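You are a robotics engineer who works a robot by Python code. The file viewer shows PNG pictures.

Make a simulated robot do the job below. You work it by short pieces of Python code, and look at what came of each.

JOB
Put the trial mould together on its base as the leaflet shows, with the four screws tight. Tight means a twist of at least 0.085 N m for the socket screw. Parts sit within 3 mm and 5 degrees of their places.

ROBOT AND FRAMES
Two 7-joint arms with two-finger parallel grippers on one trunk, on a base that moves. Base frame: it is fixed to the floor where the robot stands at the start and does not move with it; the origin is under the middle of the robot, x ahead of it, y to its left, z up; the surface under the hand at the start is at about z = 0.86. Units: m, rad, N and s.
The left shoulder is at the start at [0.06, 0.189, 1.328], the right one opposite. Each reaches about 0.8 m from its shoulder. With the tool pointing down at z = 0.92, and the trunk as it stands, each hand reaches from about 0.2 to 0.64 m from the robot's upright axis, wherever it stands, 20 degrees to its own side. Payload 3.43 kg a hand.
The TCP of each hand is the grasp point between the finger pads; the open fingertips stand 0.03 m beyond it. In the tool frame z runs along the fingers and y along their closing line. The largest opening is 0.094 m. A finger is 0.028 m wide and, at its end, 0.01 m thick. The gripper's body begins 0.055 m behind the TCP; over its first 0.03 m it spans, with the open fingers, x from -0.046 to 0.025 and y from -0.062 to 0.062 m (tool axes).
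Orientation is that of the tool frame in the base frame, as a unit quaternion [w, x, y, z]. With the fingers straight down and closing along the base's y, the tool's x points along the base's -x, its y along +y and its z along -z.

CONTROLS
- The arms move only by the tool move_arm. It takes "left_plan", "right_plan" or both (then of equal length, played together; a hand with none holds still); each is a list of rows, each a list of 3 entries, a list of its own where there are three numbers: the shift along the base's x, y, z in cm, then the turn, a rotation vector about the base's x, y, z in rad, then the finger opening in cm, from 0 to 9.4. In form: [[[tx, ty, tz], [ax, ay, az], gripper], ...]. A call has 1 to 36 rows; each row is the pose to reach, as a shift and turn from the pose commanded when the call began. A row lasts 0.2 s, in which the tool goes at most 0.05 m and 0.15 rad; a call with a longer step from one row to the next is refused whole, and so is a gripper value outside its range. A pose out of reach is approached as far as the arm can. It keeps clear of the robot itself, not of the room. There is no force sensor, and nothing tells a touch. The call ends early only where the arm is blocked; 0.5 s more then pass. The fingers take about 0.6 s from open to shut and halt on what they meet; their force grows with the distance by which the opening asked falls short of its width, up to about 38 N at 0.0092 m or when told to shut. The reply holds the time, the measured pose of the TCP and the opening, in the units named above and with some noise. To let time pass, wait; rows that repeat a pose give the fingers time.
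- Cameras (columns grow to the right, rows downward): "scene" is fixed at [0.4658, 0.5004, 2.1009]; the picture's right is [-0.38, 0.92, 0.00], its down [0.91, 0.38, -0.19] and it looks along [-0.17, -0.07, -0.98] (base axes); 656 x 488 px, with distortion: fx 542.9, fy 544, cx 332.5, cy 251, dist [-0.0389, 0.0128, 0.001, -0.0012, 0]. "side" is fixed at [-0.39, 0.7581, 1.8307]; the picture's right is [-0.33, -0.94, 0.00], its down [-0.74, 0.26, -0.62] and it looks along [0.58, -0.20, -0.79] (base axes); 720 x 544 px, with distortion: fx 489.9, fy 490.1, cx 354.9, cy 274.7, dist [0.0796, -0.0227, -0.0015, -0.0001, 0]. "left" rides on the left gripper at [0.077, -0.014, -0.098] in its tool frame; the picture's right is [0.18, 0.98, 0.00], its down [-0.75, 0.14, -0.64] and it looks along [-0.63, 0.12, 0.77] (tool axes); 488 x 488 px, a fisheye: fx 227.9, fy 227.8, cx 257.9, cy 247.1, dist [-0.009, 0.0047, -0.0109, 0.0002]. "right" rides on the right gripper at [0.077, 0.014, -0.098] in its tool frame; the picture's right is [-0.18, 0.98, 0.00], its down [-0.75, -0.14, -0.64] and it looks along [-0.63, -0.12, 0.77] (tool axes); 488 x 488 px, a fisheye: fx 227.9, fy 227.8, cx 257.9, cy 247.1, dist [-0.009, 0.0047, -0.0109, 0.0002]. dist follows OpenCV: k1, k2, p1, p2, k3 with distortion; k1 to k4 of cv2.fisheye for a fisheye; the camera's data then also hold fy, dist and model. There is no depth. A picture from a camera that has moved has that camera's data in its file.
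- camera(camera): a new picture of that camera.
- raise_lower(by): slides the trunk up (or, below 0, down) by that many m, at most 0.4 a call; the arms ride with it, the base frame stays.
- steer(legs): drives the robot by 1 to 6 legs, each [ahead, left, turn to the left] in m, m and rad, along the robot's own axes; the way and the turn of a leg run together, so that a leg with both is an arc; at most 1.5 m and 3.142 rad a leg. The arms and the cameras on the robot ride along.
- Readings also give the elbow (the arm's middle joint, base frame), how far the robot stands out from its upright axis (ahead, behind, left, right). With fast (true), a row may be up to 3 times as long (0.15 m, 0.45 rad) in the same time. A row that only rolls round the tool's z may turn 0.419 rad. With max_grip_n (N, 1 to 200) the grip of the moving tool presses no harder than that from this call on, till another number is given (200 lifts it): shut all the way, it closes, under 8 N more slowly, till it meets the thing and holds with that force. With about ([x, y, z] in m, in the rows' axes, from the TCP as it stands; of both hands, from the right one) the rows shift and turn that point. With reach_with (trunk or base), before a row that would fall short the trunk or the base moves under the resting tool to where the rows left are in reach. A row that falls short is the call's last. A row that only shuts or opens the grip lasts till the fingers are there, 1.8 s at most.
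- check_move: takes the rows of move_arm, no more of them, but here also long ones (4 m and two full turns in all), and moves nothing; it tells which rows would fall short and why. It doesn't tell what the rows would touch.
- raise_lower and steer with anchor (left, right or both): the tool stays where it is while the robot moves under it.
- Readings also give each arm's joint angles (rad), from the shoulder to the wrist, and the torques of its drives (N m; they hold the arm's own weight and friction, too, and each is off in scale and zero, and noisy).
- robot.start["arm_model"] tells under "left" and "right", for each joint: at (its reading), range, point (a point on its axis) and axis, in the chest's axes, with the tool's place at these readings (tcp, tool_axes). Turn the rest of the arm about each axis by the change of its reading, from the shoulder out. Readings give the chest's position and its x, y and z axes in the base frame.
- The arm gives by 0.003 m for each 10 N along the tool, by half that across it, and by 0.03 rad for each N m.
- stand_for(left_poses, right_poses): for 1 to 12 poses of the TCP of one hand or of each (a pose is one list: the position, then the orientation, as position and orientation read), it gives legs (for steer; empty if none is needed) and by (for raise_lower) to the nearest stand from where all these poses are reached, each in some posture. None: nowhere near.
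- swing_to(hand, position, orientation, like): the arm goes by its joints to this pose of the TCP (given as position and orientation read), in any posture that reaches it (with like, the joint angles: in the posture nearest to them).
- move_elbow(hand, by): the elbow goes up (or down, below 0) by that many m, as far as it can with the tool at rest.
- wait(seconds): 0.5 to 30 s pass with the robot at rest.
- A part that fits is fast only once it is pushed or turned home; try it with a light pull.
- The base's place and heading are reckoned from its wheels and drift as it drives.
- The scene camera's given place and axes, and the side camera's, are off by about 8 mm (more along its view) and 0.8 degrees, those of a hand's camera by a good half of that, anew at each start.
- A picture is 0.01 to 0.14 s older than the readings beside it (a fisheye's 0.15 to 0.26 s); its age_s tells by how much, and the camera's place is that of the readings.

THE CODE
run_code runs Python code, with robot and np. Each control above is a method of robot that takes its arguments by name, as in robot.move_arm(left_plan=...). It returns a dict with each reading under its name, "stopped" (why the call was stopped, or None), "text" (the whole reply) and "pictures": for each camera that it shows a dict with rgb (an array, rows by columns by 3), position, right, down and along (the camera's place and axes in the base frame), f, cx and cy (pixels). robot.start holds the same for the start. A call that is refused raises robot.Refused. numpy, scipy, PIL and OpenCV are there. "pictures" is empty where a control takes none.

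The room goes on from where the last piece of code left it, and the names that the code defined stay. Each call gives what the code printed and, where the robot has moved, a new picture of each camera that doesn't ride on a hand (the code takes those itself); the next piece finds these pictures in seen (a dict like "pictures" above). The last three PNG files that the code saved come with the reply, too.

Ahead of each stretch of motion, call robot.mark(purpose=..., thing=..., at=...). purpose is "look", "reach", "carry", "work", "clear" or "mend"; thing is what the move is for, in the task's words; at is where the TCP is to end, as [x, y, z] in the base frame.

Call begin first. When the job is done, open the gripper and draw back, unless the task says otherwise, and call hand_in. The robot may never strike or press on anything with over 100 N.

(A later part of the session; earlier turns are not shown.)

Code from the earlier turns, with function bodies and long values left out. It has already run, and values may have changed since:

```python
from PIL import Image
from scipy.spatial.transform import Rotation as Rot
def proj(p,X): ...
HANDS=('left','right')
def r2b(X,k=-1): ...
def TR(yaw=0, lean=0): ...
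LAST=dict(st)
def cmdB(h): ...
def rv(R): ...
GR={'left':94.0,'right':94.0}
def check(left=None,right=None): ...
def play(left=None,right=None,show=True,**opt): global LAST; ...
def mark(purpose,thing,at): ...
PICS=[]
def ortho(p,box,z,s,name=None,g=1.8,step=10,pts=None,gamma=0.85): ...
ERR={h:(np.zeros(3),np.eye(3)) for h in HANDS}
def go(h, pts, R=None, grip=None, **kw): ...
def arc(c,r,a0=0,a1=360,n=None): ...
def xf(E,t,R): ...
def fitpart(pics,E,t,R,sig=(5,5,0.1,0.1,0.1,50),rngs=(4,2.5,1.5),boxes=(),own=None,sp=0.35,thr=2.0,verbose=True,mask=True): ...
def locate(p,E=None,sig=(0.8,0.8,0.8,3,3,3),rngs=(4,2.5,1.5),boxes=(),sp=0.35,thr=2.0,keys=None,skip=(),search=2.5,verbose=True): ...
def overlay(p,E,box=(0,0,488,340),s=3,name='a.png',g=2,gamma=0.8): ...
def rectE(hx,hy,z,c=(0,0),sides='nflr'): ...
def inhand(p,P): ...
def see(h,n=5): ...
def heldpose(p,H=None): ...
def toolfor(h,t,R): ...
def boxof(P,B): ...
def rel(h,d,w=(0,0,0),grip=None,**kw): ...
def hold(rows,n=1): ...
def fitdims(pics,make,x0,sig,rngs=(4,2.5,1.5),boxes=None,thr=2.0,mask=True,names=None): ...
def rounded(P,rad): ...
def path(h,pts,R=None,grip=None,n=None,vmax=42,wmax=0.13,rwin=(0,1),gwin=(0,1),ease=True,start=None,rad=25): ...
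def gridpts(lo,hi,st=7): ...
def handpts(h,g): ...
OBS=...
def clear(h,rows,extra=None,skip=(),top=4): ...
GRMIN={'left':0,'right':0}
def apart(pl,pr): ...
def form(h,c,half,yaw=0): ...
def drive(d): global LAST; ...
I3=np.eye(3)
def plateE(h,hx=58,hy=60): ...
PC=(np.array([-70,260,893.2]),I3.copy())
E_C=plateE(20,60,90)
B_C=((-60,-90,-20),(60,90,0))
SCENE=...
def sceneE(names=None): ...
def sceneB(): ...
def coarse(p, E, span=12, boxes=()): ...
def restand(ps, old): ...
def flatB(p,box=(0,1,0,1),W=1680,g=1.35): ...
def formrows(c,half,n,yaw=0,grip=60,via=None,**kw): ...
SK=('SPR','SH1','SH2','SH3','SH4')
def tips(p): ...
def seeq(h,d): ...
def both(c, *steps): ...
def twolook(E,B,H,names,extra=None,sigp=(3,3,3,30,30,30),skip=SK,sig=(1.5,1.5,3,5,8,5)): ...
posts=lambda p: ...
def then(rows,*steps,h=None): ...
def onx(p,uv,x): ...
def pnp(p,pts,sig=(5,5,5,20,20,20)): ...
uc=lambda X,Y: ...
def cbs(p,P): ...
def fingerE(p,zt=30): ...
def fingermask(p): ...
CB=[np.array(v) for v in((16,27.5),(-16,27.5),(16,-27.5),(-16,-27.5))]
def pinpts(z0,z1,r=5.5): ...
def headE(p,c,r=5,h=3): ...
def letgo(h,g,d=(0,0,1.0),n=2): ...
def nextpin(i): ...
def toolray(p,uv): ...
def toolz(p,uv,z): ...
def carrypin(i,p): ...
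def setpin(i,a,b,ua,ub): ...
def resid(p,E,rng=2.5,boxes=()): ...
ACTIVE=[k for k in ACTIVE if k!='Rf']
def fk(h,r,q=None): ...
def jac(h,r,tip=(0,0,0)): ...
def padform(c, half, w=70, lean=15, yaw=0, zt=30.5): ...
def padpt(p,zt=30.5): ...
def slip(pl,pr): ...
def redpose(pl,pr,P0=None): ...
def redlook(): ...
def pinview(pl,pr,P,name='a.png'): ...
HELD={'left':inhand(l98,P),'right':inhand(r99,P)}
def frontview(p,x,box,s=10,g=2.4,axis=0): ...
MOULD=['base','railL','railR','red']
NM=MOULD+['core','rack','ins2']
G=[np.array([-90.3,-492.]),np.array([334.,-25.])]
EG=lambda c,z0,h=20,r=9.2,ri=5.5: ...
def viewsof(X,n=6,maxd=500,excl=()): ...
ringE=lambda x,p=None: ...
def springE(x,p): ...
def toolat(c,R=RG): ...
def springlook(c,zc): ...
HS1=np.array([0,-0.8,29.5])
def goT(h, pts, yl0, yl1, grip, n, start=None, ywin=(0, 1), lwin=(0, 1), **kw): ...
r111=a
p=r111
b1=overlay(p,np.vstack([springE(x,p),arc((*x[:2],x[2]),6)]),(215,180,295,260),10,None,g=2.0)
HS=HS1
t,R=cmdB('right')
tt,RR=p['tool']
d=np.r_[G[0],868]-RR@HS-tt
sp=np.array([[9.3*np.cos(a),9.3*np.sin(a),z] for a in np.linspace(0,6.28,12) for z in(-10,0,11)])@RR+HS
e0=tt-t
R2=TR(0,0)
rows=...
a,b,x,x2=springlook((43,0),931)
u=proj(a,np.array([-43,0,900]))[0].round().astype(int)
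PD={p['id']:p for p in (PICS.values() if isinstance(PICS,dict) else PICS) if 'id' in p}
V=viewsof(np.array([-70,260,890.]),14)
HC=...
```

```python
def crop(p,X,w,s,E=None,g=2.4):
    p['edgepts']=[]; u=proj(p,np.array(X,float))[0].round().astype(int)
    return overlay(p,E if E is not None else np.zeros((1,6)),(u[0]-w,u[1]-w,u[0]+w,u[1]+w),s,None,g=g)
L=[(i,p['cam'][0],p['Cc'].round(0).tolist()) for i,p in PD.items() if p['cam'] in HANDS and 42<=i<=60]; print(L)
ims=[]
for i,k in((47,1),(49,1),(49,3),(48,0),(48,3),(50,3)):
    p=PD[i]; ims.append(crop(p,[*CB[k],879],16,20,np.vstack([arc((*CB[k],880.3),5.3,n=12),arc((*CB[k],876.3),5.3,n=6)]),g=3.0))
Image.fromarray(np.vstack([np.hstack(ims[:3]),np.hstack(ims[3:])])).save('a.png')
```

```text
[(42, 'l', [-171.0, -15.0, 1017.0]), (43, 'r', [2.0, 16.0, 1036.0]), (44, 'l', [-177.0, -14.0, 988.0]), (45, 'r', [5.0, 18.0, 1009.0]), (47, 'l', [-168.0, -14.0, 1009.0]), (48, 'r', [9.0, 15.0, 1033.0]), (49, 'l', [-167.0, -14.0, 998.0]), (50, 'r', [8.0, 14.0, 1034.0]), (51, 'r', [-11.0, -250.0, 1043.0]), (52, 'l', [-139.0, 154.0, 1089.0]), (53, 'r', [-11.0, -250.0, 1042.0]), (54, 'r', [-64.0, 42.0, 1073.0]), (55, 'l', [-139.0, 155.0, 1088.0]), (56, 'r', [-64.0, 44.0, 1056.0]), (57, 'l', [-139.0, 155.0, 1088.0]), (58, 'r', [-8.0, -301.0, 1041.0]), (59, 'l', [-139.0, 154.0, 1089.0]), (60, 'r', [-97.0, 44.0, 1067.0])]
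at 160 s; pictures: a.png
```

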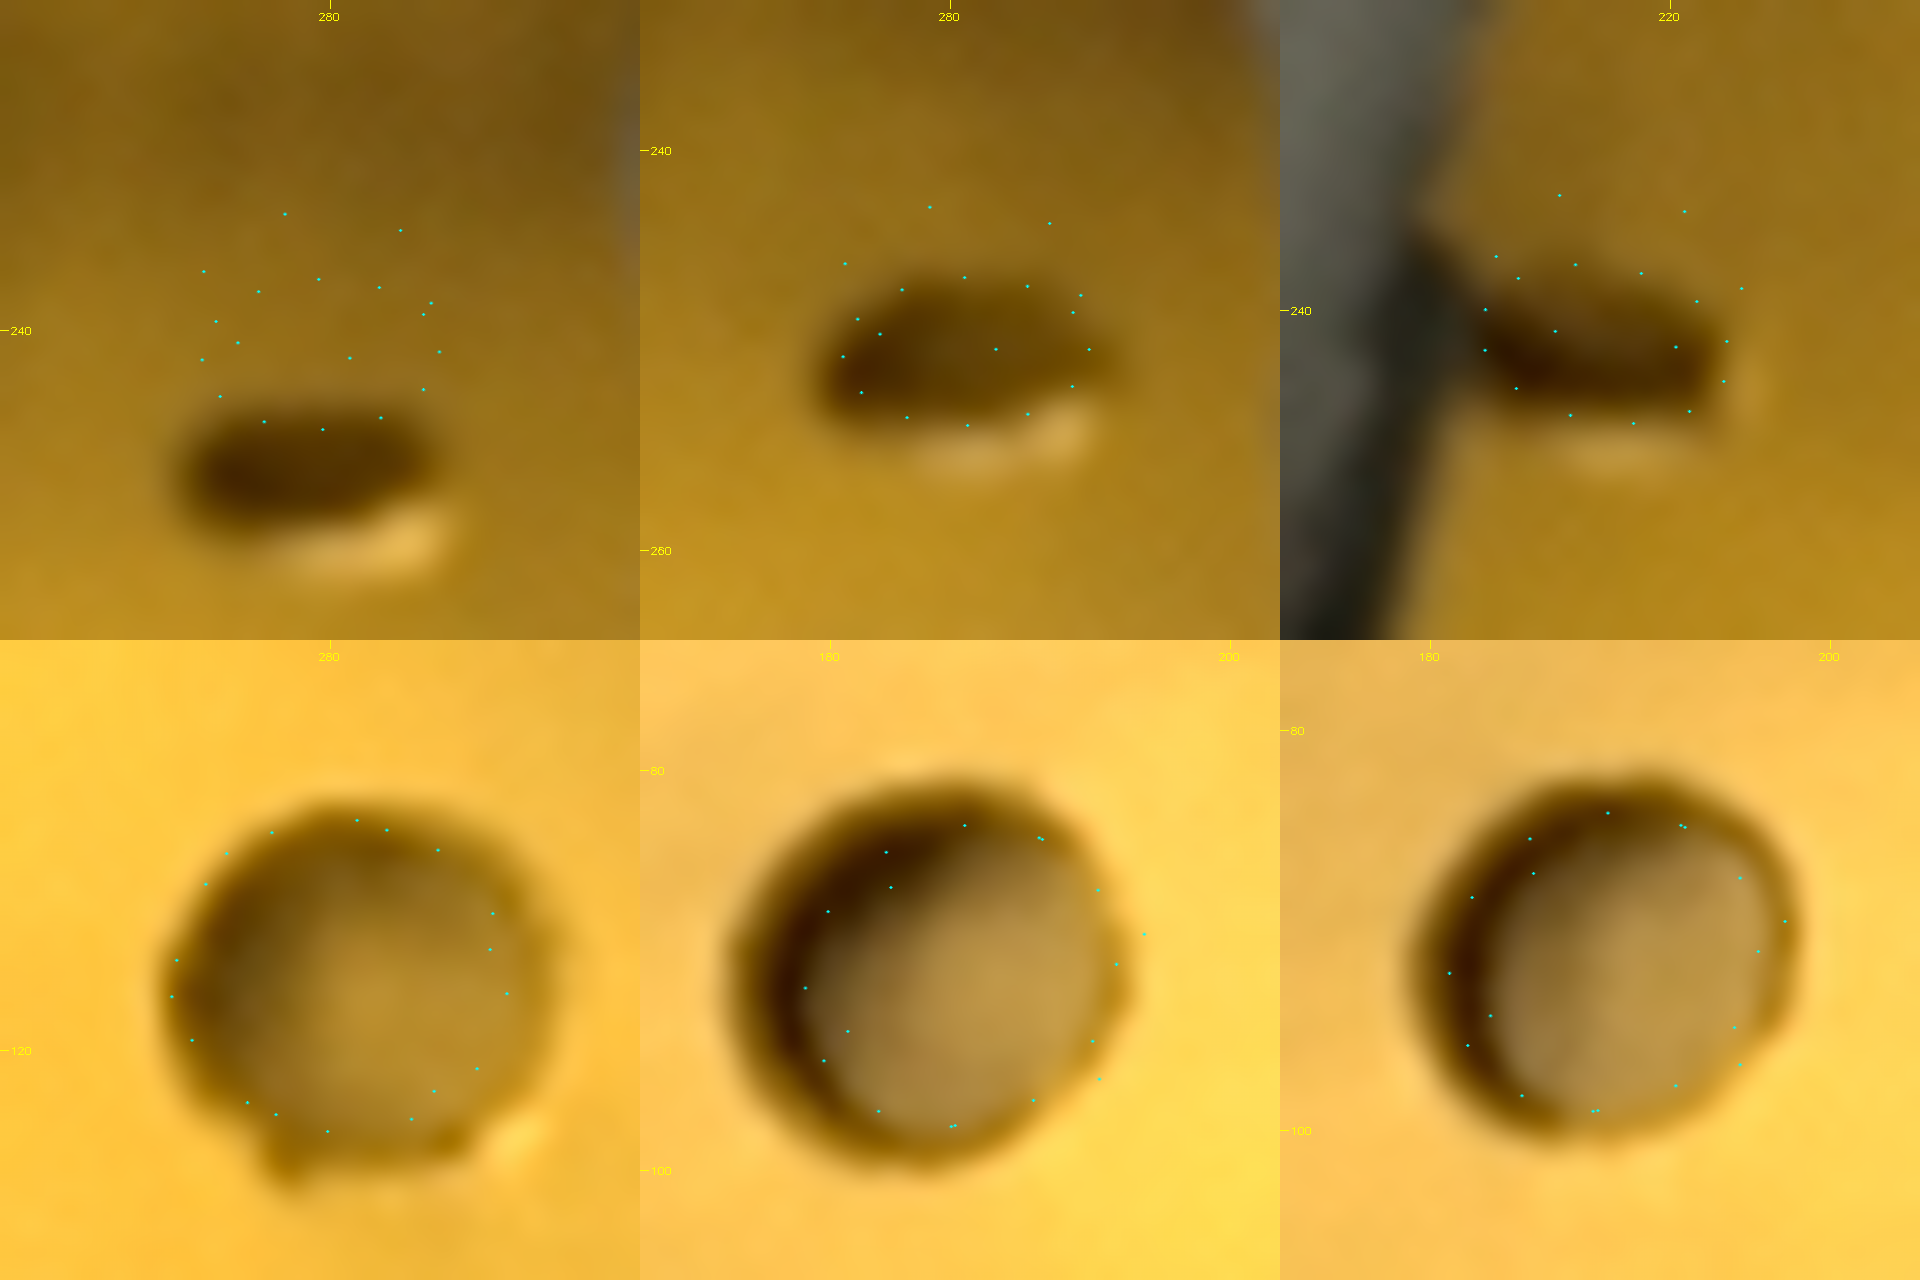

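```python
t0=np.array(LAST['right_joint torques']); e0=ERR['right'][0].copy()
play(right=hold(rel('right',[(-0.4,-1.3,-3),(0,0,-28.5)],n=7,rad=2)))
a=see('right'); locate(a,sceneE(NM),sig=(2,2,3,5,5,5),boxes=sceneB(),skip=SK); print(ERR['right'][0]-e0,(np.array(LAST['right_joint torques'])-t0).round(2))
c0=heldpose(a)[0]; print(c0.round(2)); a['edgepts']=[]
overlay(a,np.vstack([springE([c0[0],c0[1],c0[2]+10.8,9.37,c0[2]-9],a),arc((*c0[:2],c0[2]+10.8),5.5)]),(215,170,295,250),10,'a.png',g=2.0)
ERR['right']=(np.array([0.0,1.0,1.2]),I3); GRMIN['right']=0; OBS['sprF']=((33.5,-9.4,888),(52.5,9.4,912))
rr=letgo('right',29,(0,0,1.0)); t=a['tool'][0]
rr+=goT('right',[[t[0]+2,t[1],995],[60,-165,985]],(0,0),(35,0),29,11,start=rr[-1],rad=30,ywin=(0.4,1))
ll=[cmdB('left')+(30,)]*4+goT('left',[[-70,260,960],[-70,260,923]],(0,10),(0,0),30,9,rad=30,lwin=(0,0.7))
clear('right',rr[2:],skip=('sprF','postL')); clear('left',ll); check(ll,rr)
```

```text
right B [ 45.5  -4.5 930.7] err [ 2.9 -3.5  2.9] rot [0.05 0.22 0.14] grip 18.4 q [-0.45  0.85  0.92  1.04  0.01  0.33  0.96] tau [0.04, -10.85, -6.58, -1.53, -0.25, -0.07, -0.02]
t 161.8 stopped None chest z 1.3429
right 115 moved [-0.21 -0.5   2.27 -0.82  2.75 -0.38] +- [0.07 0.05 0.08 0.53 1.06 0.37] {'I1a': [-0.0, -0.1], 'I1b': [-0.1, -0.2]} edges 731 0.22
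   tool [ 42.21   0.37 931.15] [-0.07  0.18  0.19] err [-0.39  1.37  3.35] [-1.2  3.2  3.3]
[-0.2127 -0.4954  2.2729] [ 1.13  1.75  1.92  0.99  0.    0.16 -0.02]
[ 42.12  -0.46 901.66]
max step 27.9 0.115
max step 19.1 0.035
right 11 rows; nearest: [('red', (6.7, 0)), ('pin0', (8.1, 0)), ('pin2', (8.1, 0)), ('yellow', (15.4, 0))]
left 13 rows; nearest: [('core', (-4.5, 12)), ('table', (30.5, 12)), ('railL', (81.2, 0)), ('dowL-24', (87.6, 0))]
left hand would fall short: row 10, 11, 12, 13 (row 10: joint 5 at its end (1 is at the shoulder); short by 0.019 m and 0.035 rad; another posture of the arm reaches the last pose; with reach_with the robot looks for a place from which the rows are in reach)
at 162 s; pictures: scene, side, a.png
```

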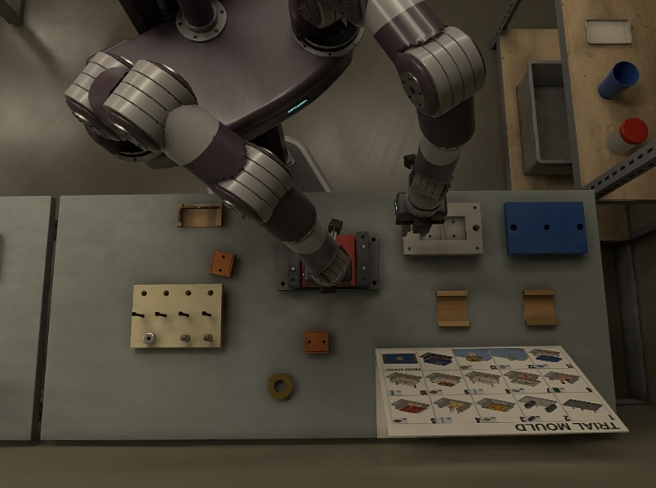

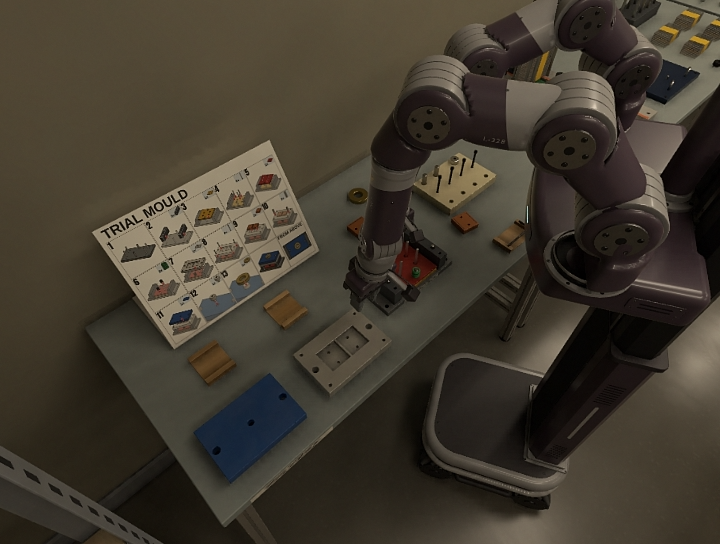

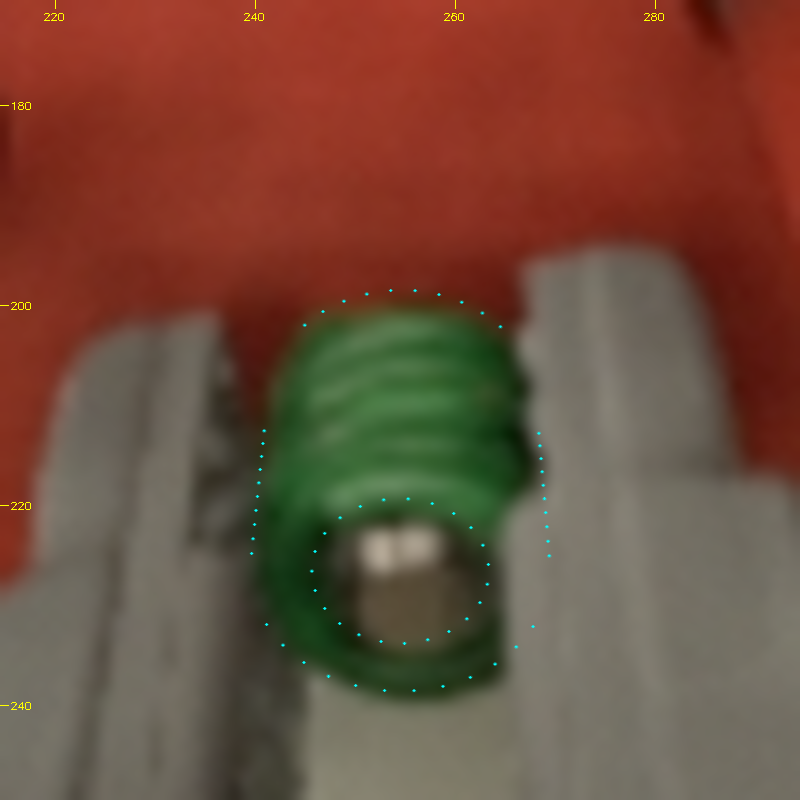

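```python
PD={p['id']:p for p in (PICS.values() if isinstance(PICS,dict) else PICS) if 'id' in p}
ims=[frontview(PD[102],-65,(-100,-50,846,880),13,g=2.6),frontview(PD[107],115,(-25,25,846,880),13,g=2.6,axis=1),frontview(PD[111],50,(-440,-390,850,884),13,g=1.8)]
Image.fromarray(np.hstack(ims)).save('a.png')
b=see('left'); locate(b,sceneE(NM),sig=(2,2,2,5,5,5),boxes=sceneB(),skip=SK,verbose=False)
Image.fromarray(np.hstack([crop(b,[-43,0.9,900],18,22,EG((-43,0.9),888.9,24,9.4,6.2)),crop(PD[108],[-43,0,900],36,11,arc((-43,0,888.9),9.4),g=2.0)])).save('b.png')
```

```text
tool [-56.41 180.94 999.81] [  0.21 -10.49   0.09] err [-2.61  1.94  0.31] [ 3.6 -4.6  4.9]
at 162 s; pictures: a.png, b.png
```

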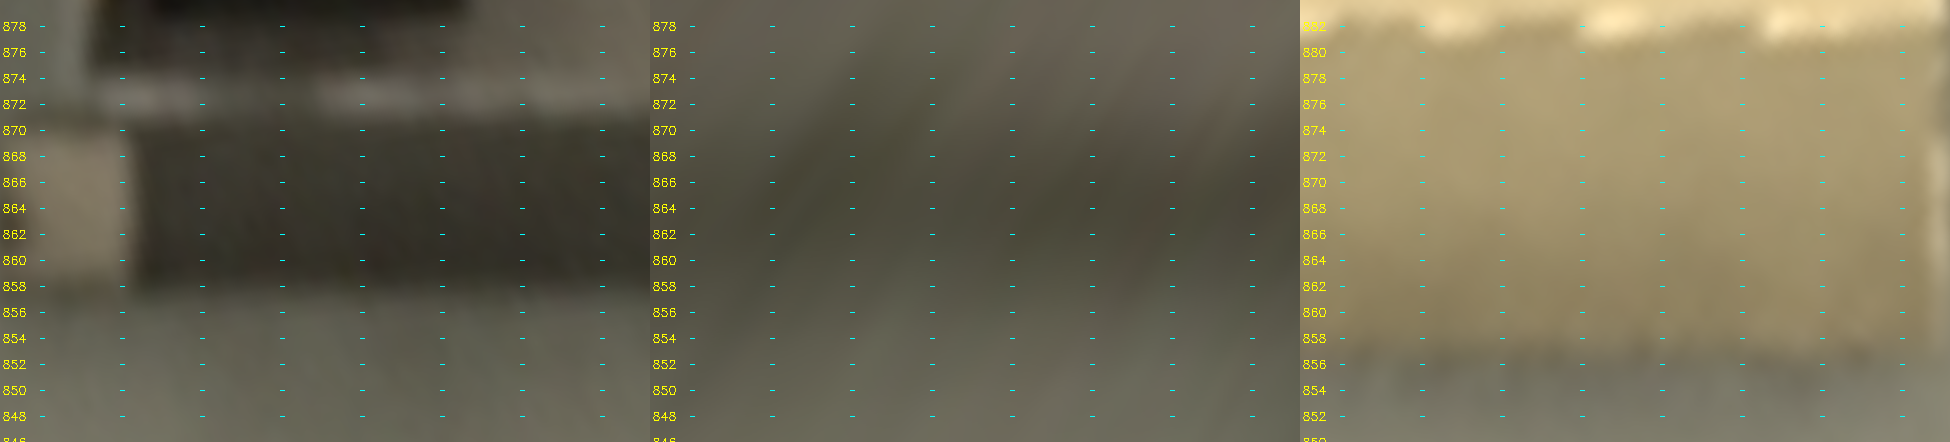

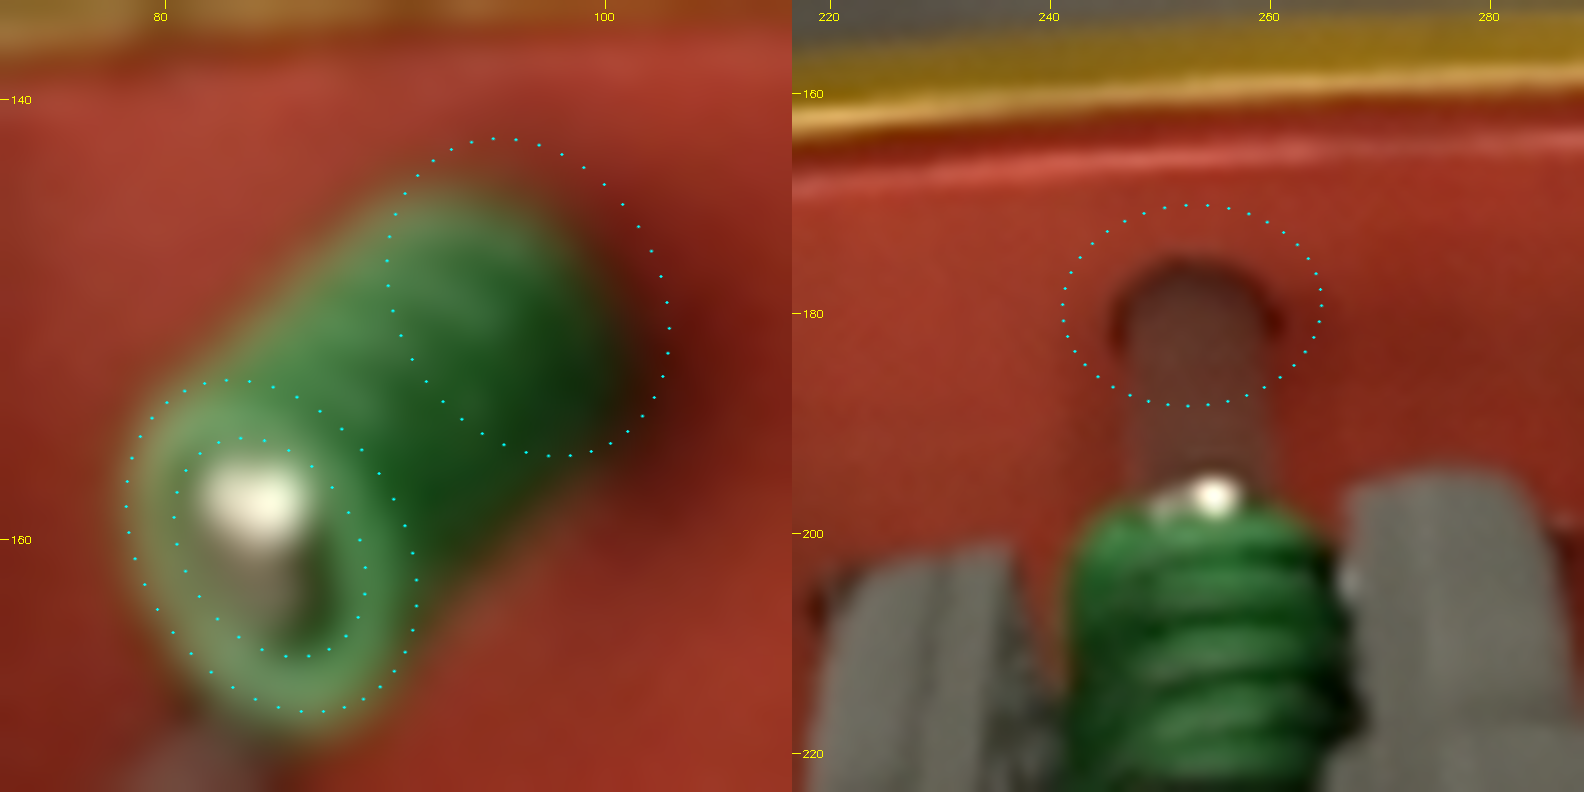

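```python
ZT=857.2
def shoulder(h): return r2b(fk(h,LAST)[0][0])[:2]
def unlean(h,rows,yaw,lean,n1,n2,R0):
    # first swing the lean into the arm's plane, then take it out
    S=shoulder(h); Re=ERR[h][1]; out=[]; z0=(Re@R0)[:,2]; ph0=np.arctan2(z0[1],z0[0])
    for i,r_ in enumerate(rows):
        az=np.arctan2(*(r_[0][:2]-S)[::-1]); a=min(1,(i+1)/n1); ph=ph0+(az-ph0)*a; l=np.radians(lean)*(1-np.clip((i+1-n1)/n2,0,1))
        out.append((r_[0],Re.T@Rot.from_rotvec(l*np.array([np.sin(ph),-np.cos(ph),0])).as_matrix()@TR(yaw,0),r_[2]))
    return out
print(shoulder('left'),shoulder('right'))
ERR['left']=(np.array([-1.6,1.6,0.2]),Rot.from_rotvec([0.002,-0.001,0.004]).as_matrix())
l2=unlean('left',go('left',[[-70,260,965],[-70,260,923]],None,30,n=9,rad=30),0,10,3,3,cmdB('left')[1])
ll=[cmdB('left')+(30,)]*4+l2
clear('left',ll); check(ll,rr)
```

```text
[-360.5757   -1.3997] [-171.6636 -328.4675]
left 13 rows; nearest: [('core', (-4.5, 12)), ('table', (30.5, 12)), ('railL', (80.9, 3)), ('dowL-24', (87.2, 3))]
every row is in reach
at 162 s; pictures: scene, side
```

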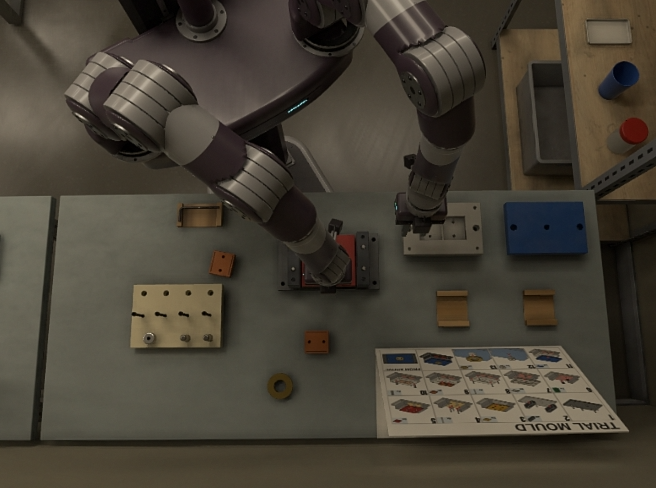

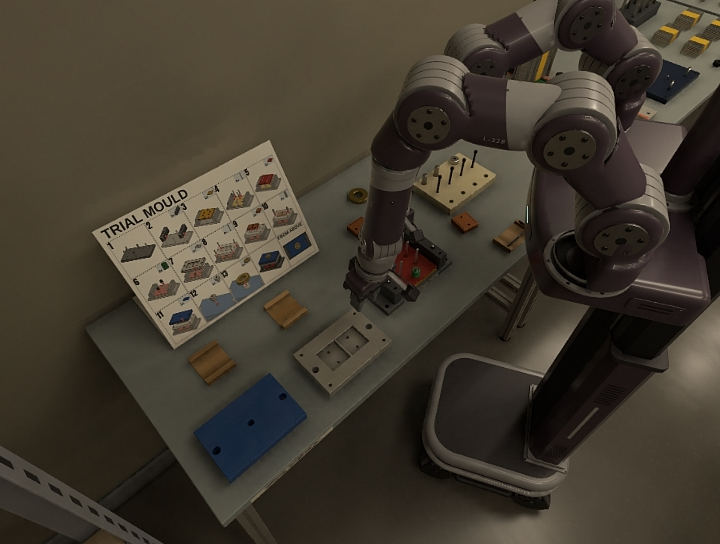

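```python
mark('reach','core plate',[-70,260,920]); play(left=hold(ll),right=rr)
l117=see('left'); r118=see('right')
E_CP=np.vstack([xf(rectE(27,25,0),np.array([0,s*27.5,0.]),I3) for s in(-1,1)])
locate(l117,np.vstack([sceneE(NM+['blue']),xf(E_CP,*PC)]),sig=(2,2,2,5,5,5),boxes=sceneB(),skip=SK)
locate(r118,sceneE(NM),sig=(2,2,2,5,5,5),boxes=sceneB(),skip=SK)
Image.fromarray(np.hstack([overlay(l117,np.vstack([sceneE(NM),xf(E_CP,*PC)]),(60,60,440,330),3,None,g=2.2),overlay(r118,sceneE(NM),(280,80,488,350),3,None,g=2.0)])).save('a.png')
```

```text
left B [-64.7 255.5 923.1] err [ 3.7 -2.9  0.3] rot [-0.11 -0.01  0.25] grip 29.7 q [ 0.19  1.03  0.56  1.31  0.    0.24 -0.71] tau [0.58, -17.96, -6.04, -1.3, 0.03, -0.09, 0.05]
right B [  63.4 -171.1  985.8] err [ 3.4 -5.1  2. ] rot [-0.16  0.44  0.26] grip 28.6 q [-0.06  0.4   1.14  1.5   0.01  0.1  -0.04] tau [-0.67, -9.06, -7.2, -1.49, -0.16, -0.1, -0.05]
t 166.5 stopped None chest z 1.3417
left 117 moved [ 0.74 -0.19  0.11 -2.75  3.12  1.21] +- [0.05 0.06 0.06 0.42 0.97 0.36] {'BH2': [0.3, -0.4], 'BH3': [0.2, -0.1], 'Bl1': [-0.4, 0.4], 'C1': [-0.1, 0.1], 'C2': [-0.1, -0.2], 'C4': [-0.1, 0.2]} edges 955 0.26
   tool [-69.26 259.81 923.11] [-0.16  0.18  0.07] err [-0.86  1.41  0.31] [-0.7  2.1  5.2]
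right 118 moved [-1.04 -1.6   0.34 -3.33  7.2   5.97] +- [0.15 0.09 0.09 0.59 1.24 0.29] {'BH1': [-0.4, -0.3], 'BH4': [-0.1, -0.2], 'I1a': [-0.1, -0.0], 'I1b': [0.2, -0.1]} edges 924 0.28
   tool [  58.96 -166.6   985.34] [-0.06  0.46 35.34] err [-1.04 -0.6   1.54] [-3.3  7.2  6. ]
at 166 s; pictures: scene, side, a.png
```

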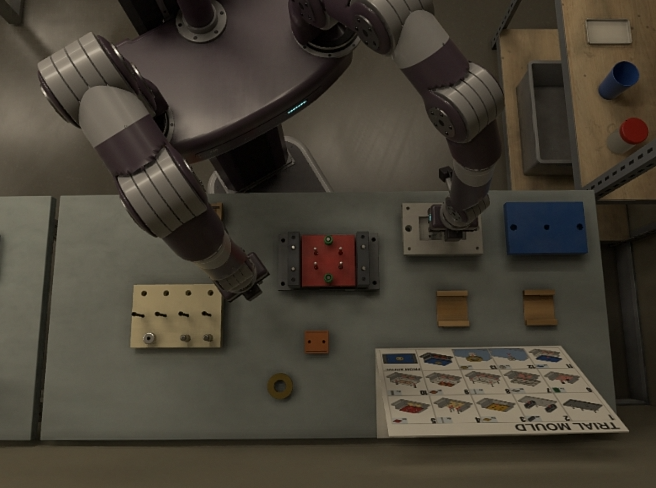

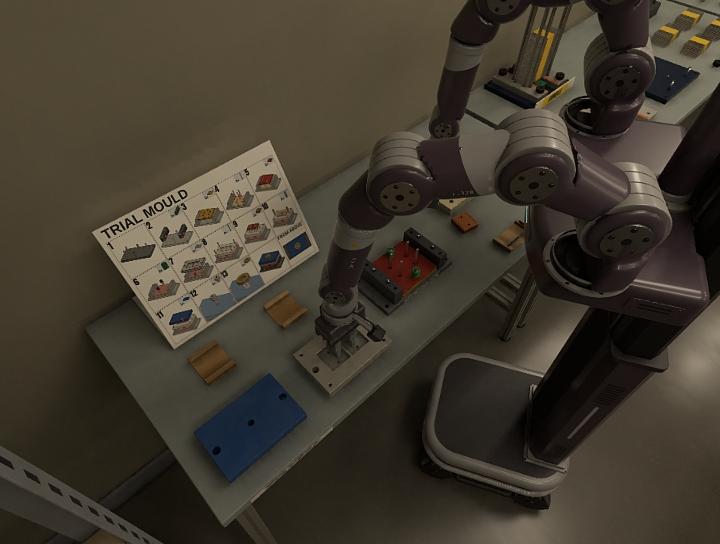

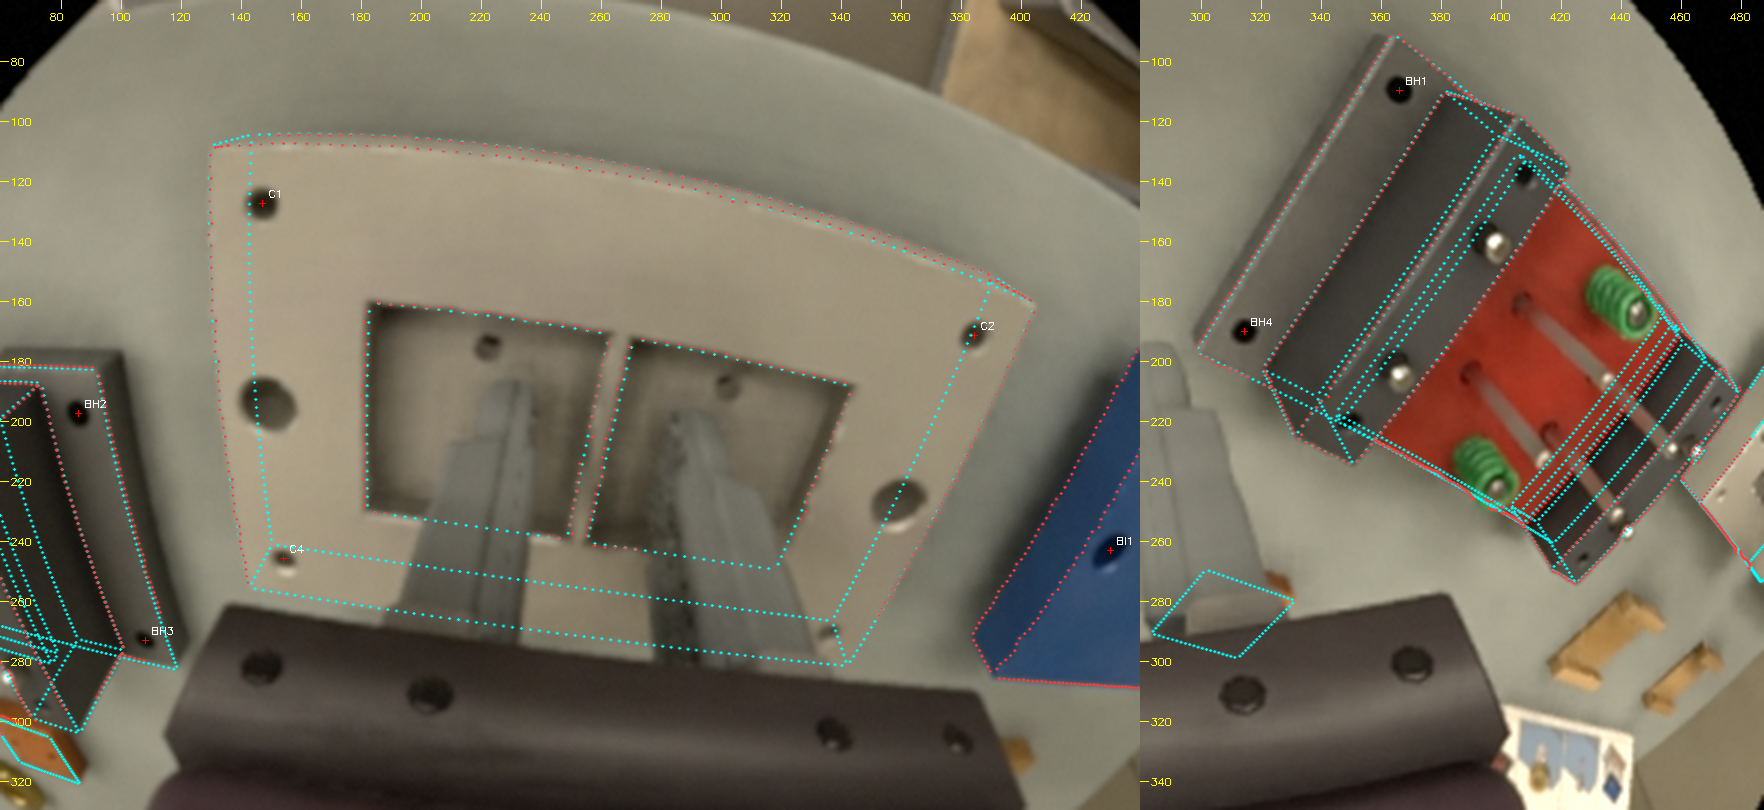

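```python
t,R=cmdB('left'); d=np.array([-70,260,920.3])-l117['tool'][0]
rows=[(t+d*0.7,R,18),(t+d,R,11),(t+d,R,0)]
t0=np.array(LAST['left_joint torques'])
mark('carry','core plate',[0,0,962]); play(left=then(rows,((0,0,16),(0,0,0),0,4),((0,0,0),(0,0,0),0,1),h='left'),max_grip_n=200)
print((np.array(LAST['left_joint torques'])-t0).round(2))
CORE=SCENE.pop('core'); ACTIVE=[k for k in ACTIVE if k not in('C1','C2','C3','C4')]; NM=MOULD+['rack','ins2']
E_CH=np.vstack([arc((a_,b_,0),3.6,n=12) for a_ in(-47,47) for b_ in(-77,77)]+[arc((0,b_,0),7.0,n=20) for b_ in(-77,77)])
E_CF=np.vstack([E_C,E_CP,E_CH]); P0=(PC[0]+[0,0,13],I3)
p=see('left'); locate(p,sceneE(MOULD+['blue']),sig=(2,2,3,5,5,5),boxes=sceneB()+[boxof(P0,B_C)],skip=SK)
P=fitpart([p],E_CF,*P0,sig=(3,3,5,30,30,30),rngs=(6,4,2.5,1.5),own=B_C); print(P[0].round(2),np.degrees(rv(P[1])).round(2),inhand(p,P)[0].round(2)); l119=p
overlay(p,xf(E_CF,*P),(100,80,440,310),5,'a.png',g=2.2);
```

```text
left B [-64.1 255.6 936.3] err [ 5.1 -3.   0.3] rot [0.39 0.12 0.25] grip 4.0 q [ 0.18  0.98  0.57  1.35 -0.02  0.24 -0.69] tau [0.55, -22.46, -8.24, -2.18, -0.01, -0.16, 0.09]
t 168.5 stopped None chest z 1.3406
[-0.03 -4.5  -2.2  -0.88 -0.04 -0.07  0.04]
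left 119 moved [ 0.47 -0.88 -0.02  8.8  -0.11  0.72] +- [0.1  0.19 0.08 0.69 1.33 0.51] {'BH2': [0.2, -0.4], 'BH3': [0.3, -0.0], 'Bl1': [-0.4, 0.5]} edges 642 0.25
   tool [-69.53 259.12 936.28] [0.35 0.17 0.11] err [-0.39  0.53  0.29] [8.1 2.  5.9]
fit [-0.38 -0.87  2.77  8.33 -6.79  3.33] +- [0.04 0.11 0.1  2.24 2.47 0.87] n [410] med 0.25
[-70.38 259.13 908.97] [ 0.48 -0.39  0.19] [ 0.77 -0.15 27.32]
at 169 s; pictures: scene, side, a.png
```

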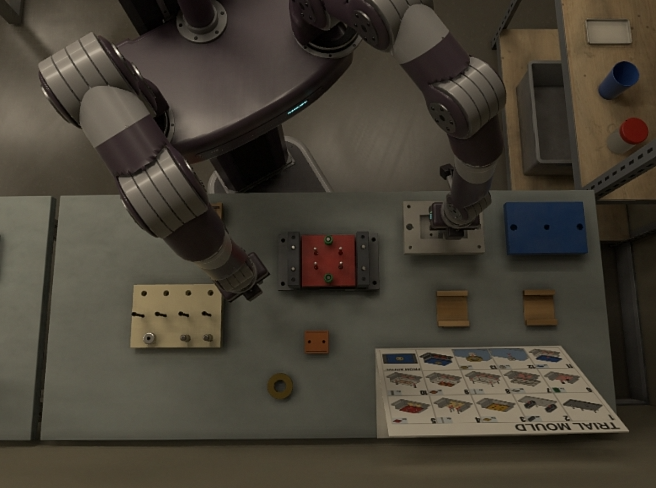

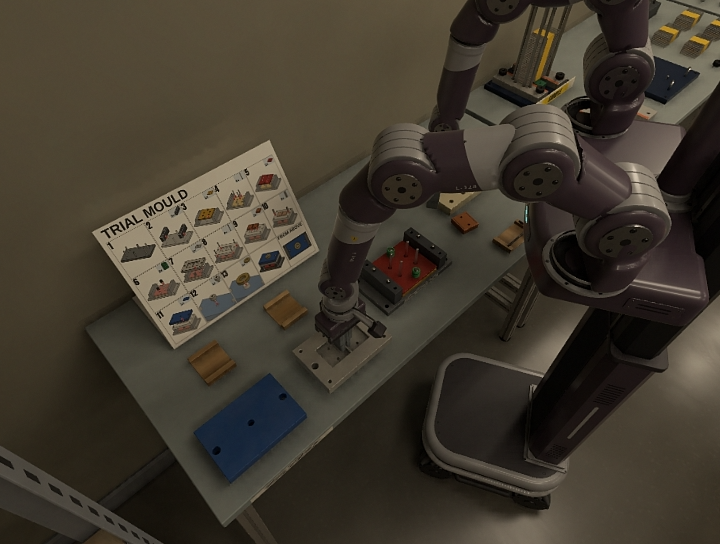

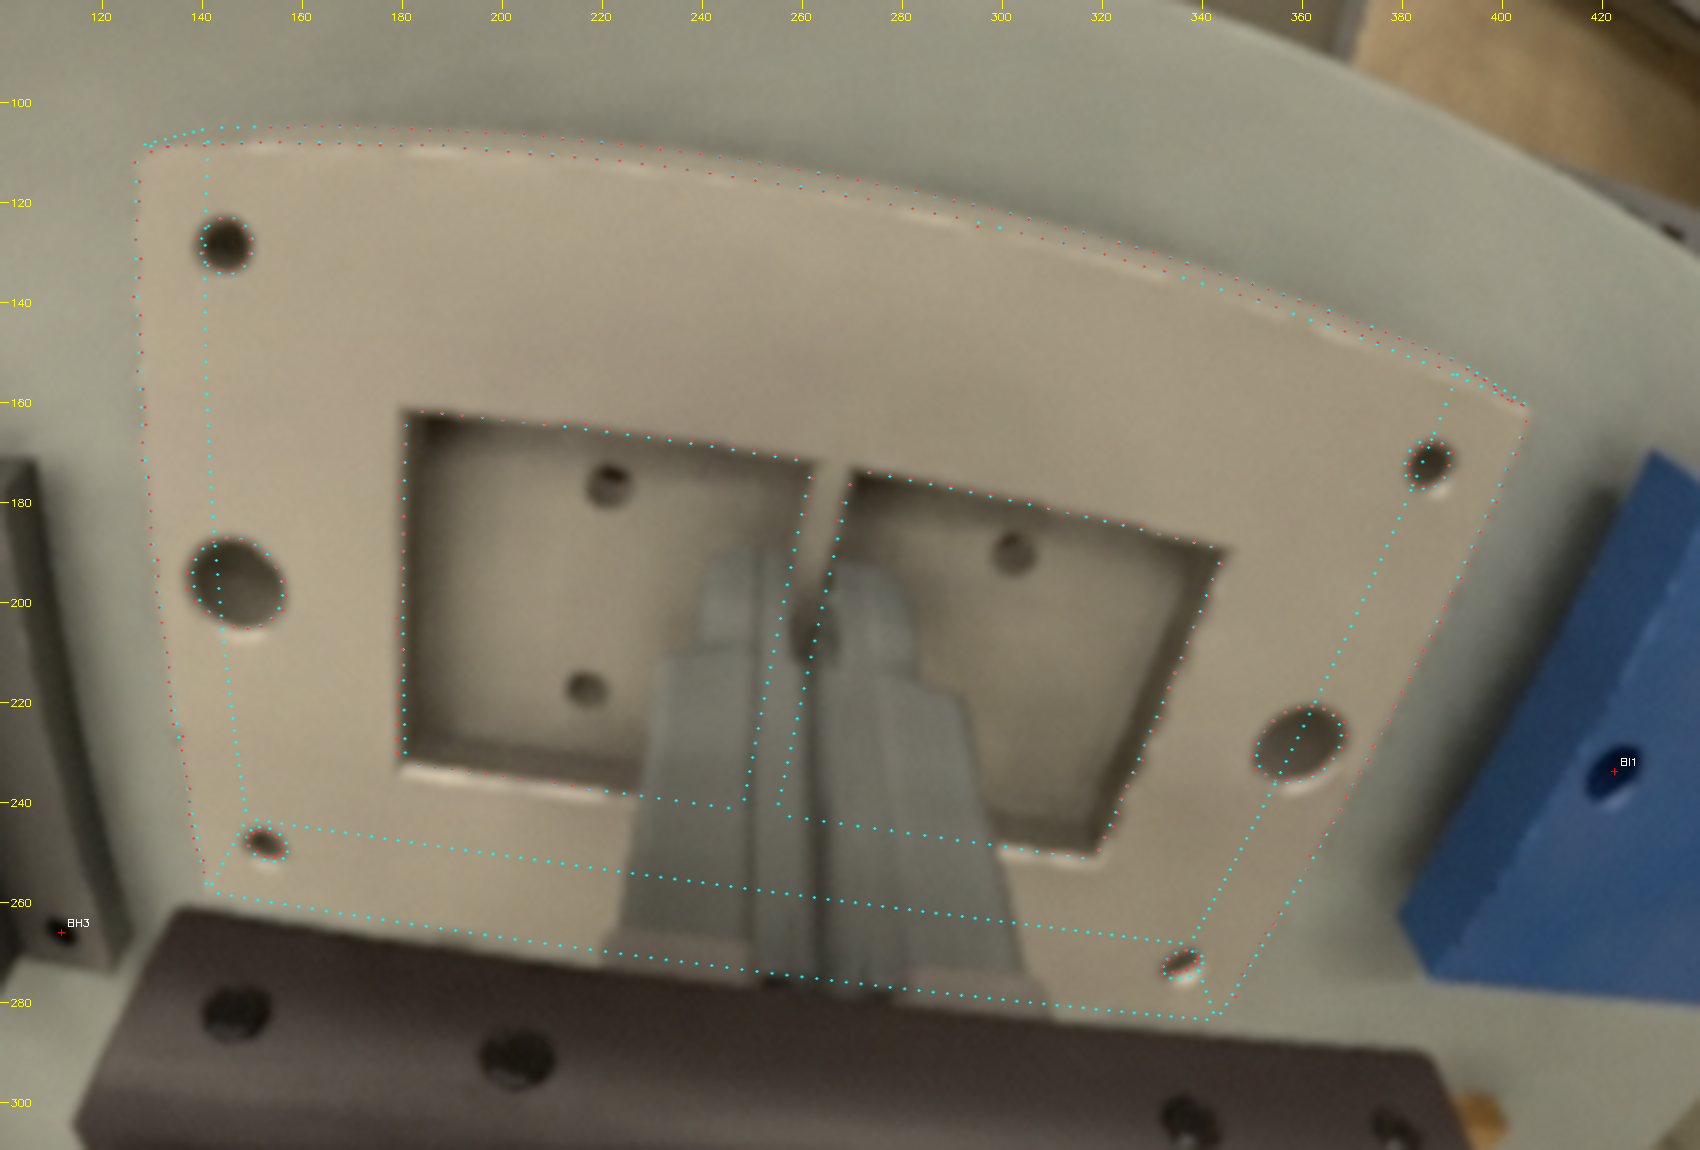

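```python
HELD['left']=inhand(l119,P); GRMIN['left']=4; OBS.pop('core')
cp=gridpts((-60,-90,-20),(60,90,0),10)@HELD['left'][1].T+HELD['left'][0]
ERR['left']=(np.array([-1.0,1.0,0.3]),Rot.from_rotvec([0.005,0.002,0.005]).as_matrix())
tT,RT=toolfor('left',np.array([0,0,968.5]),I3)
rows=go('left',[[-66,245,1008],tT+[0,0,10],tT],RT,0,n=17,rad=30)
clear('left',rows,cp,top=5); check(left=rows); apart(rows,[cmdB('right')+(29,)])
play(left=hold(rows))
def corelook():
    pl,pr=see('left'),see('right'); bx=sceneB()+[boxof(heldpose(pl),B_C)]
    locate(pl,sceneE(NM+['blue']),sig=(2,2,2,5,5,5),boxes=bx,skip=SK); bx=sceneB()+[boxof(heldpose(pl),B_C)]
    locate(pr,sceneE(NM),sig=(2,2,2,5,5,5),boxes=bx,skip=SK)
    for ps in([pl],[pr],[pl,pr]):
        P=fitpart(ps,E_CF,*heldpose(pl),sig=(2,2,2,20,20,20),own=B_C,boxes=sceneB()); print('  CORE',P[0].round(2),np.degrees(rv(P[1])).round(2),inhand(pl,P)[0].round(2))
    Image.fromarray(np.hstack([overlay(pl,np.vstack([sceneE(NM),xf(E_CF,*P)]),(100,70,440,310),3,None,g=2.2),overlay(pr,np.vstack([sceneE(NM),xf(E_CF,*P)]),(280,90,488,330),3,None,g=2.0)])).save('a.png')
    return pl,pr,P
l120,r121,P=corelook()
```

```text
left 17 rows; nearest: [('pin0', (5.2, 16)), ('pin1', (5.2, 16)), ('pin2', (5.2, 16)), ('pin3', (5.2, 16)), ('dowL-24', (25.5, 16))]
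every row is in reach
hands apart 61.2 16
left B [  6.9  -6.3 995.6] err [ 4.8 -5.5  0.1] rot [ 0.35 -0.2  -0.08] grip 4.0 q [-0.53  0.74  0.61  1.55  0.01  0.23 -0.  ] tau [0.62, -20.94, -8.2, -2.0, -0.03, 0.03, 0.13]
t 172.6 stopped None chest z 1.3408
left 120 moved [ 0.97  0.29  0.46 -1.53 -0.18 -3.66] +- [0.21 0.3  0.27 1.2  1.95 0.54] {'I1a': [0.2, -0.1], 'I1b': [-0.0, -0.1]} edges 405 0.3
   tool [  2.01   0.5  996.27] [-0.22  0.55 -0.29] err [-0.03  1.29  0.76] [3.5 1.8 1.3]
right 121 moved [ 0.78 -0.1  -0.51 -2.9   2.29 -0.6 ] +- [0.17 0.17 0.13 1.27 1.49 0.49] {'BH1': [-0.4, -0.2], 'BH4': [-0.1, -0.1], 'I1a': [-0.1, 0.2], 'I1b': [-0.0, -0.1]} edges 474 0.26
   tool [  59.74 -166.71  984.83] [-0.18  0.64 35.31] err [-0.26 -0.71  1.03] [-6.2  9.5  5.4]
fit [ 0.06 -0.06 -0.   -1.34  9.85 -0.65] +- [0.05 0.12 0.1  2.29 2.57 0.91] n [404] med 0.37
  CORE [  1.03   0.18 968.96] [-0.17  0.55 -0.25] [ 0.71 -0.21 27.32]
fit [ 0.13 -0.4  -0.16 -5.86  6.54 -1.92] +- [0.08 0.22 0.17 1.67 2.45 1.44] n [360] med 0.29
  CORE [  1.1   -0.15 968.8 ] [-0.42  0.36 -0.32] [ 0.64 -0.54 27.47]
fit [ 0.09 -0.1  -0.12 -1.78  9.64 -0.68] +- [0.04 0.06 0.07 0.86 1.65 0.68] n [404, 363] med 0.32
  CORE [  1.06   0.15 968.85] [-0.19  0.54 -0.25] [ 0.68 -0.25 27.43]
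at 173 s; pictures: scene, side, a.png
```

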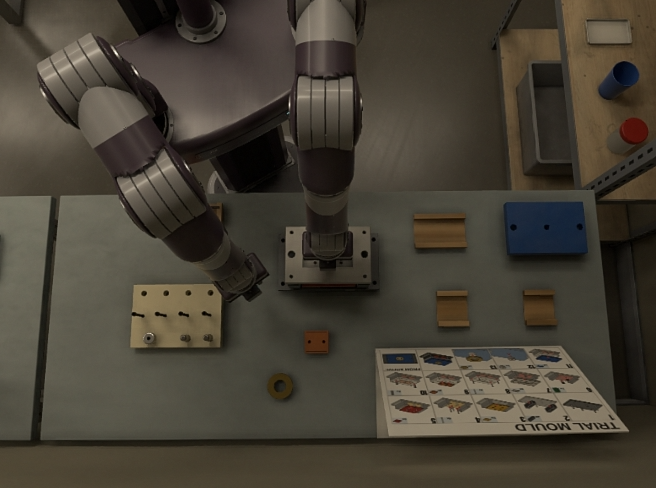

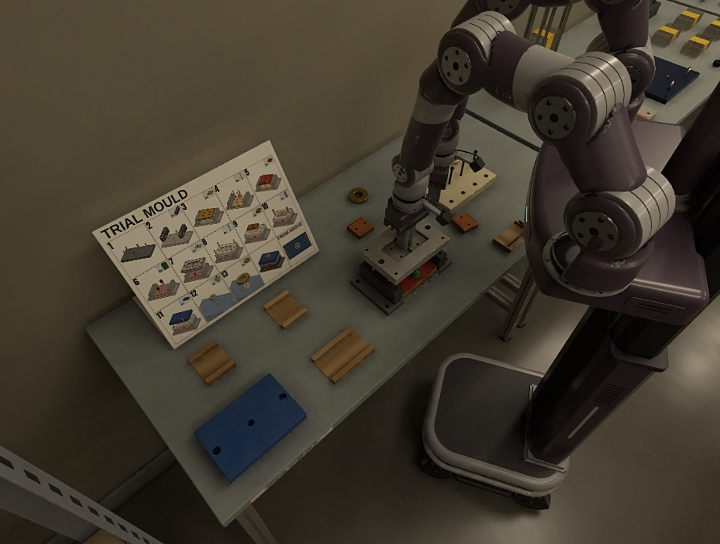

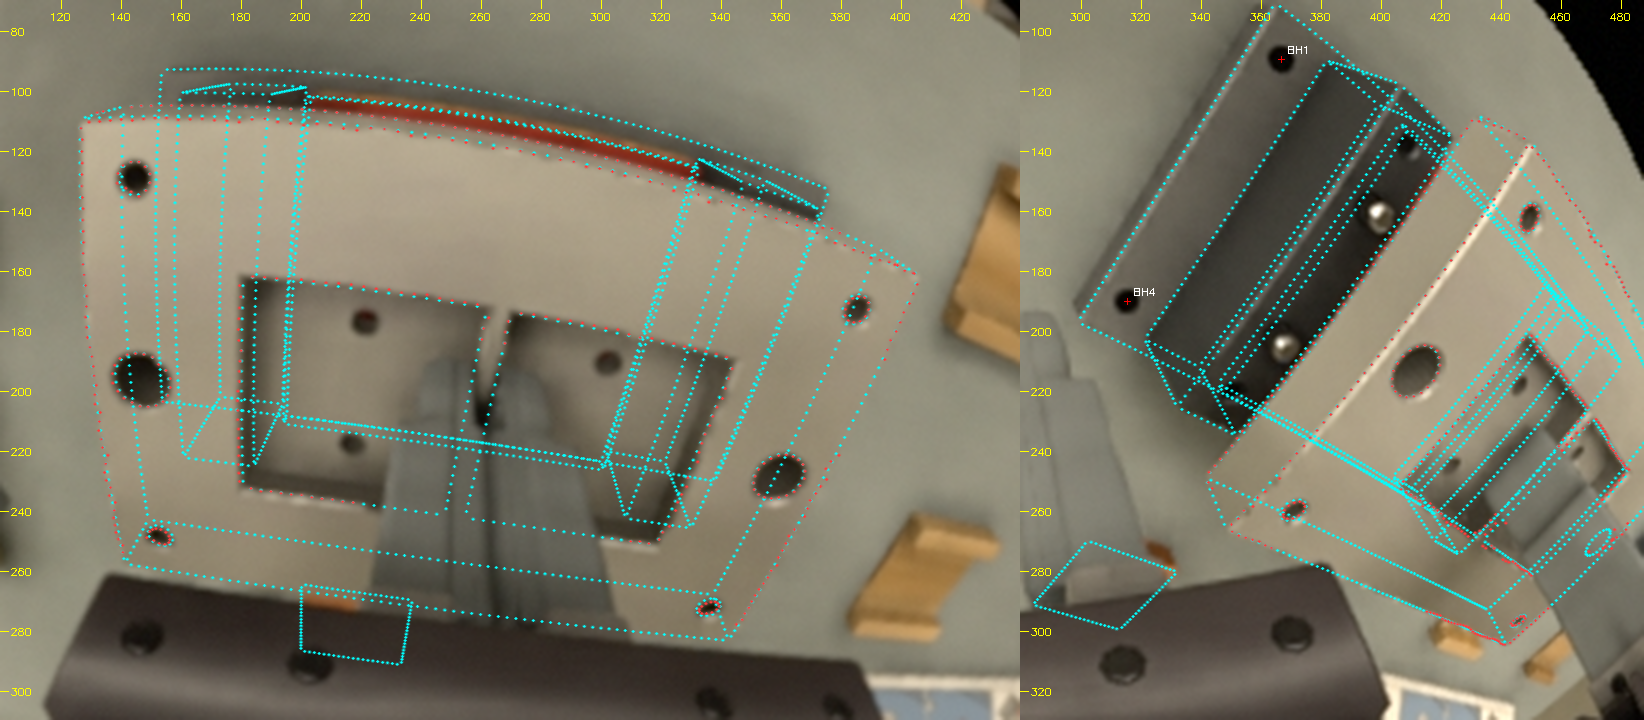

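```python
def one(h,c,*steps):
    out=[]; S=cmdB(h); c=np.array(c,float)
    for d,w,n in steps:
        d=np.array(d,float); w=np.radians(w); t=np.arange(1,n+1)/n; s=t*t*(3-2*t) if n>3 else t
        for a in s:
            Q=Rot.from_rotvec(w*a).as_matrix(); out.append((c+Q@(S[0]-c)+d*a,Q@S[1],GR[h]))
        S=out[-1][:2]; c=c+d
    return out
HELD['left']=inhand(l120,P); t0=np.array(LAST['left_joint torques']); e0=ERR['left'][0].copy()
play(left=hold(one('left',P[0],((-1.05,-0.12,-2.5),(0.19,-0.45,0.27),2),((0,0,-11),(0,0,0),4))))
print((np.array(LAST['left_joint torques'])-t0).round(2)); l122,r123,P=corelook(); print(ERR['left'][0]-e0)
```

```text
left B [  4.7  -4.5 982.9] err [ 3.9 -3.5  0.9] rot [-0.07  0.3   0.12] grip 4.0 q [-0.53  0.78  0.62  1.53  0.01  0.21  0.  ] tau [0.65, -21.81, -7.98, -1.8, -0.04, -0.07, 0.12]
t 174.1 stopped None chest z 1.3408
[ 0.03 -0.87  0.22  0.2  -0.01 -0.1  -0.01]
left 122 moved [-2.67 -0.84  0.95  0.23 -0.23  7.71] +- [0.2  0.39 0.45 2.03 2.   0.68] {'I1a': [0.1, 0.2], 'I1b': [0.0, 0.1]} edges 387 0.41
   tool [ -1.92  -0.55 983.73] [-0.01  0.09  0.42] err [-2.71  0.45  1.72] [3.7 1.6 9. ]
right 123 moved [ 0.21 -0.05  0.02  0.21  1.12  0.16] +- [0.17 0.18 0.13 1.31 1.5  0.51] {'BH1': [-0.4, -0.2], 'BH4': [-0.1, -0.1], 'I1a': [-0.2, 0.2], 'I1b': [0.0, -0.0]} edges 423 0.23
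   tool [  59.95 -166.76  984.85] [-0.15  0.69 35.32] err [-0.05 -0.76  1.05] [-6.  10.6  5.5]
fit [ 0.03 -0.05  0.11  2.81 -4.38  0.25] +- [0.05 0.12 0.1  2.41 2.67 0.94] n [398] med 0.35
  CORE [ -2.61  -0.86 956.41] [ 0.17 -0.17  0.48] [ 0.65 -0.3  27.32]
fit [ 1.8   0.38  0.17 -8.66  7.3  -5.06] +- [0.08 0.2  0.16 1.62 2.51 1.46] n [389] med 0.24
  CORE [ -0.84  -0.43 956.46] [-0.48  0.5   0.17] [-1.12  0.11 27.26]
fit [ 0.25  0.51  0.01 -7.36  3.2  -1.07] +- [0.05 0.06 0.08 0.92 1.87 0.78] n [388, 366] med 0.46
  CORE [ -2.4   -0.29 956.31] [-0.41  0.26  0.4 ] [ 0.43  0.26 27.42]
[-2.6744 -0.8367  0.9535]
at 174 s; pictures: scene, side, a.png
```

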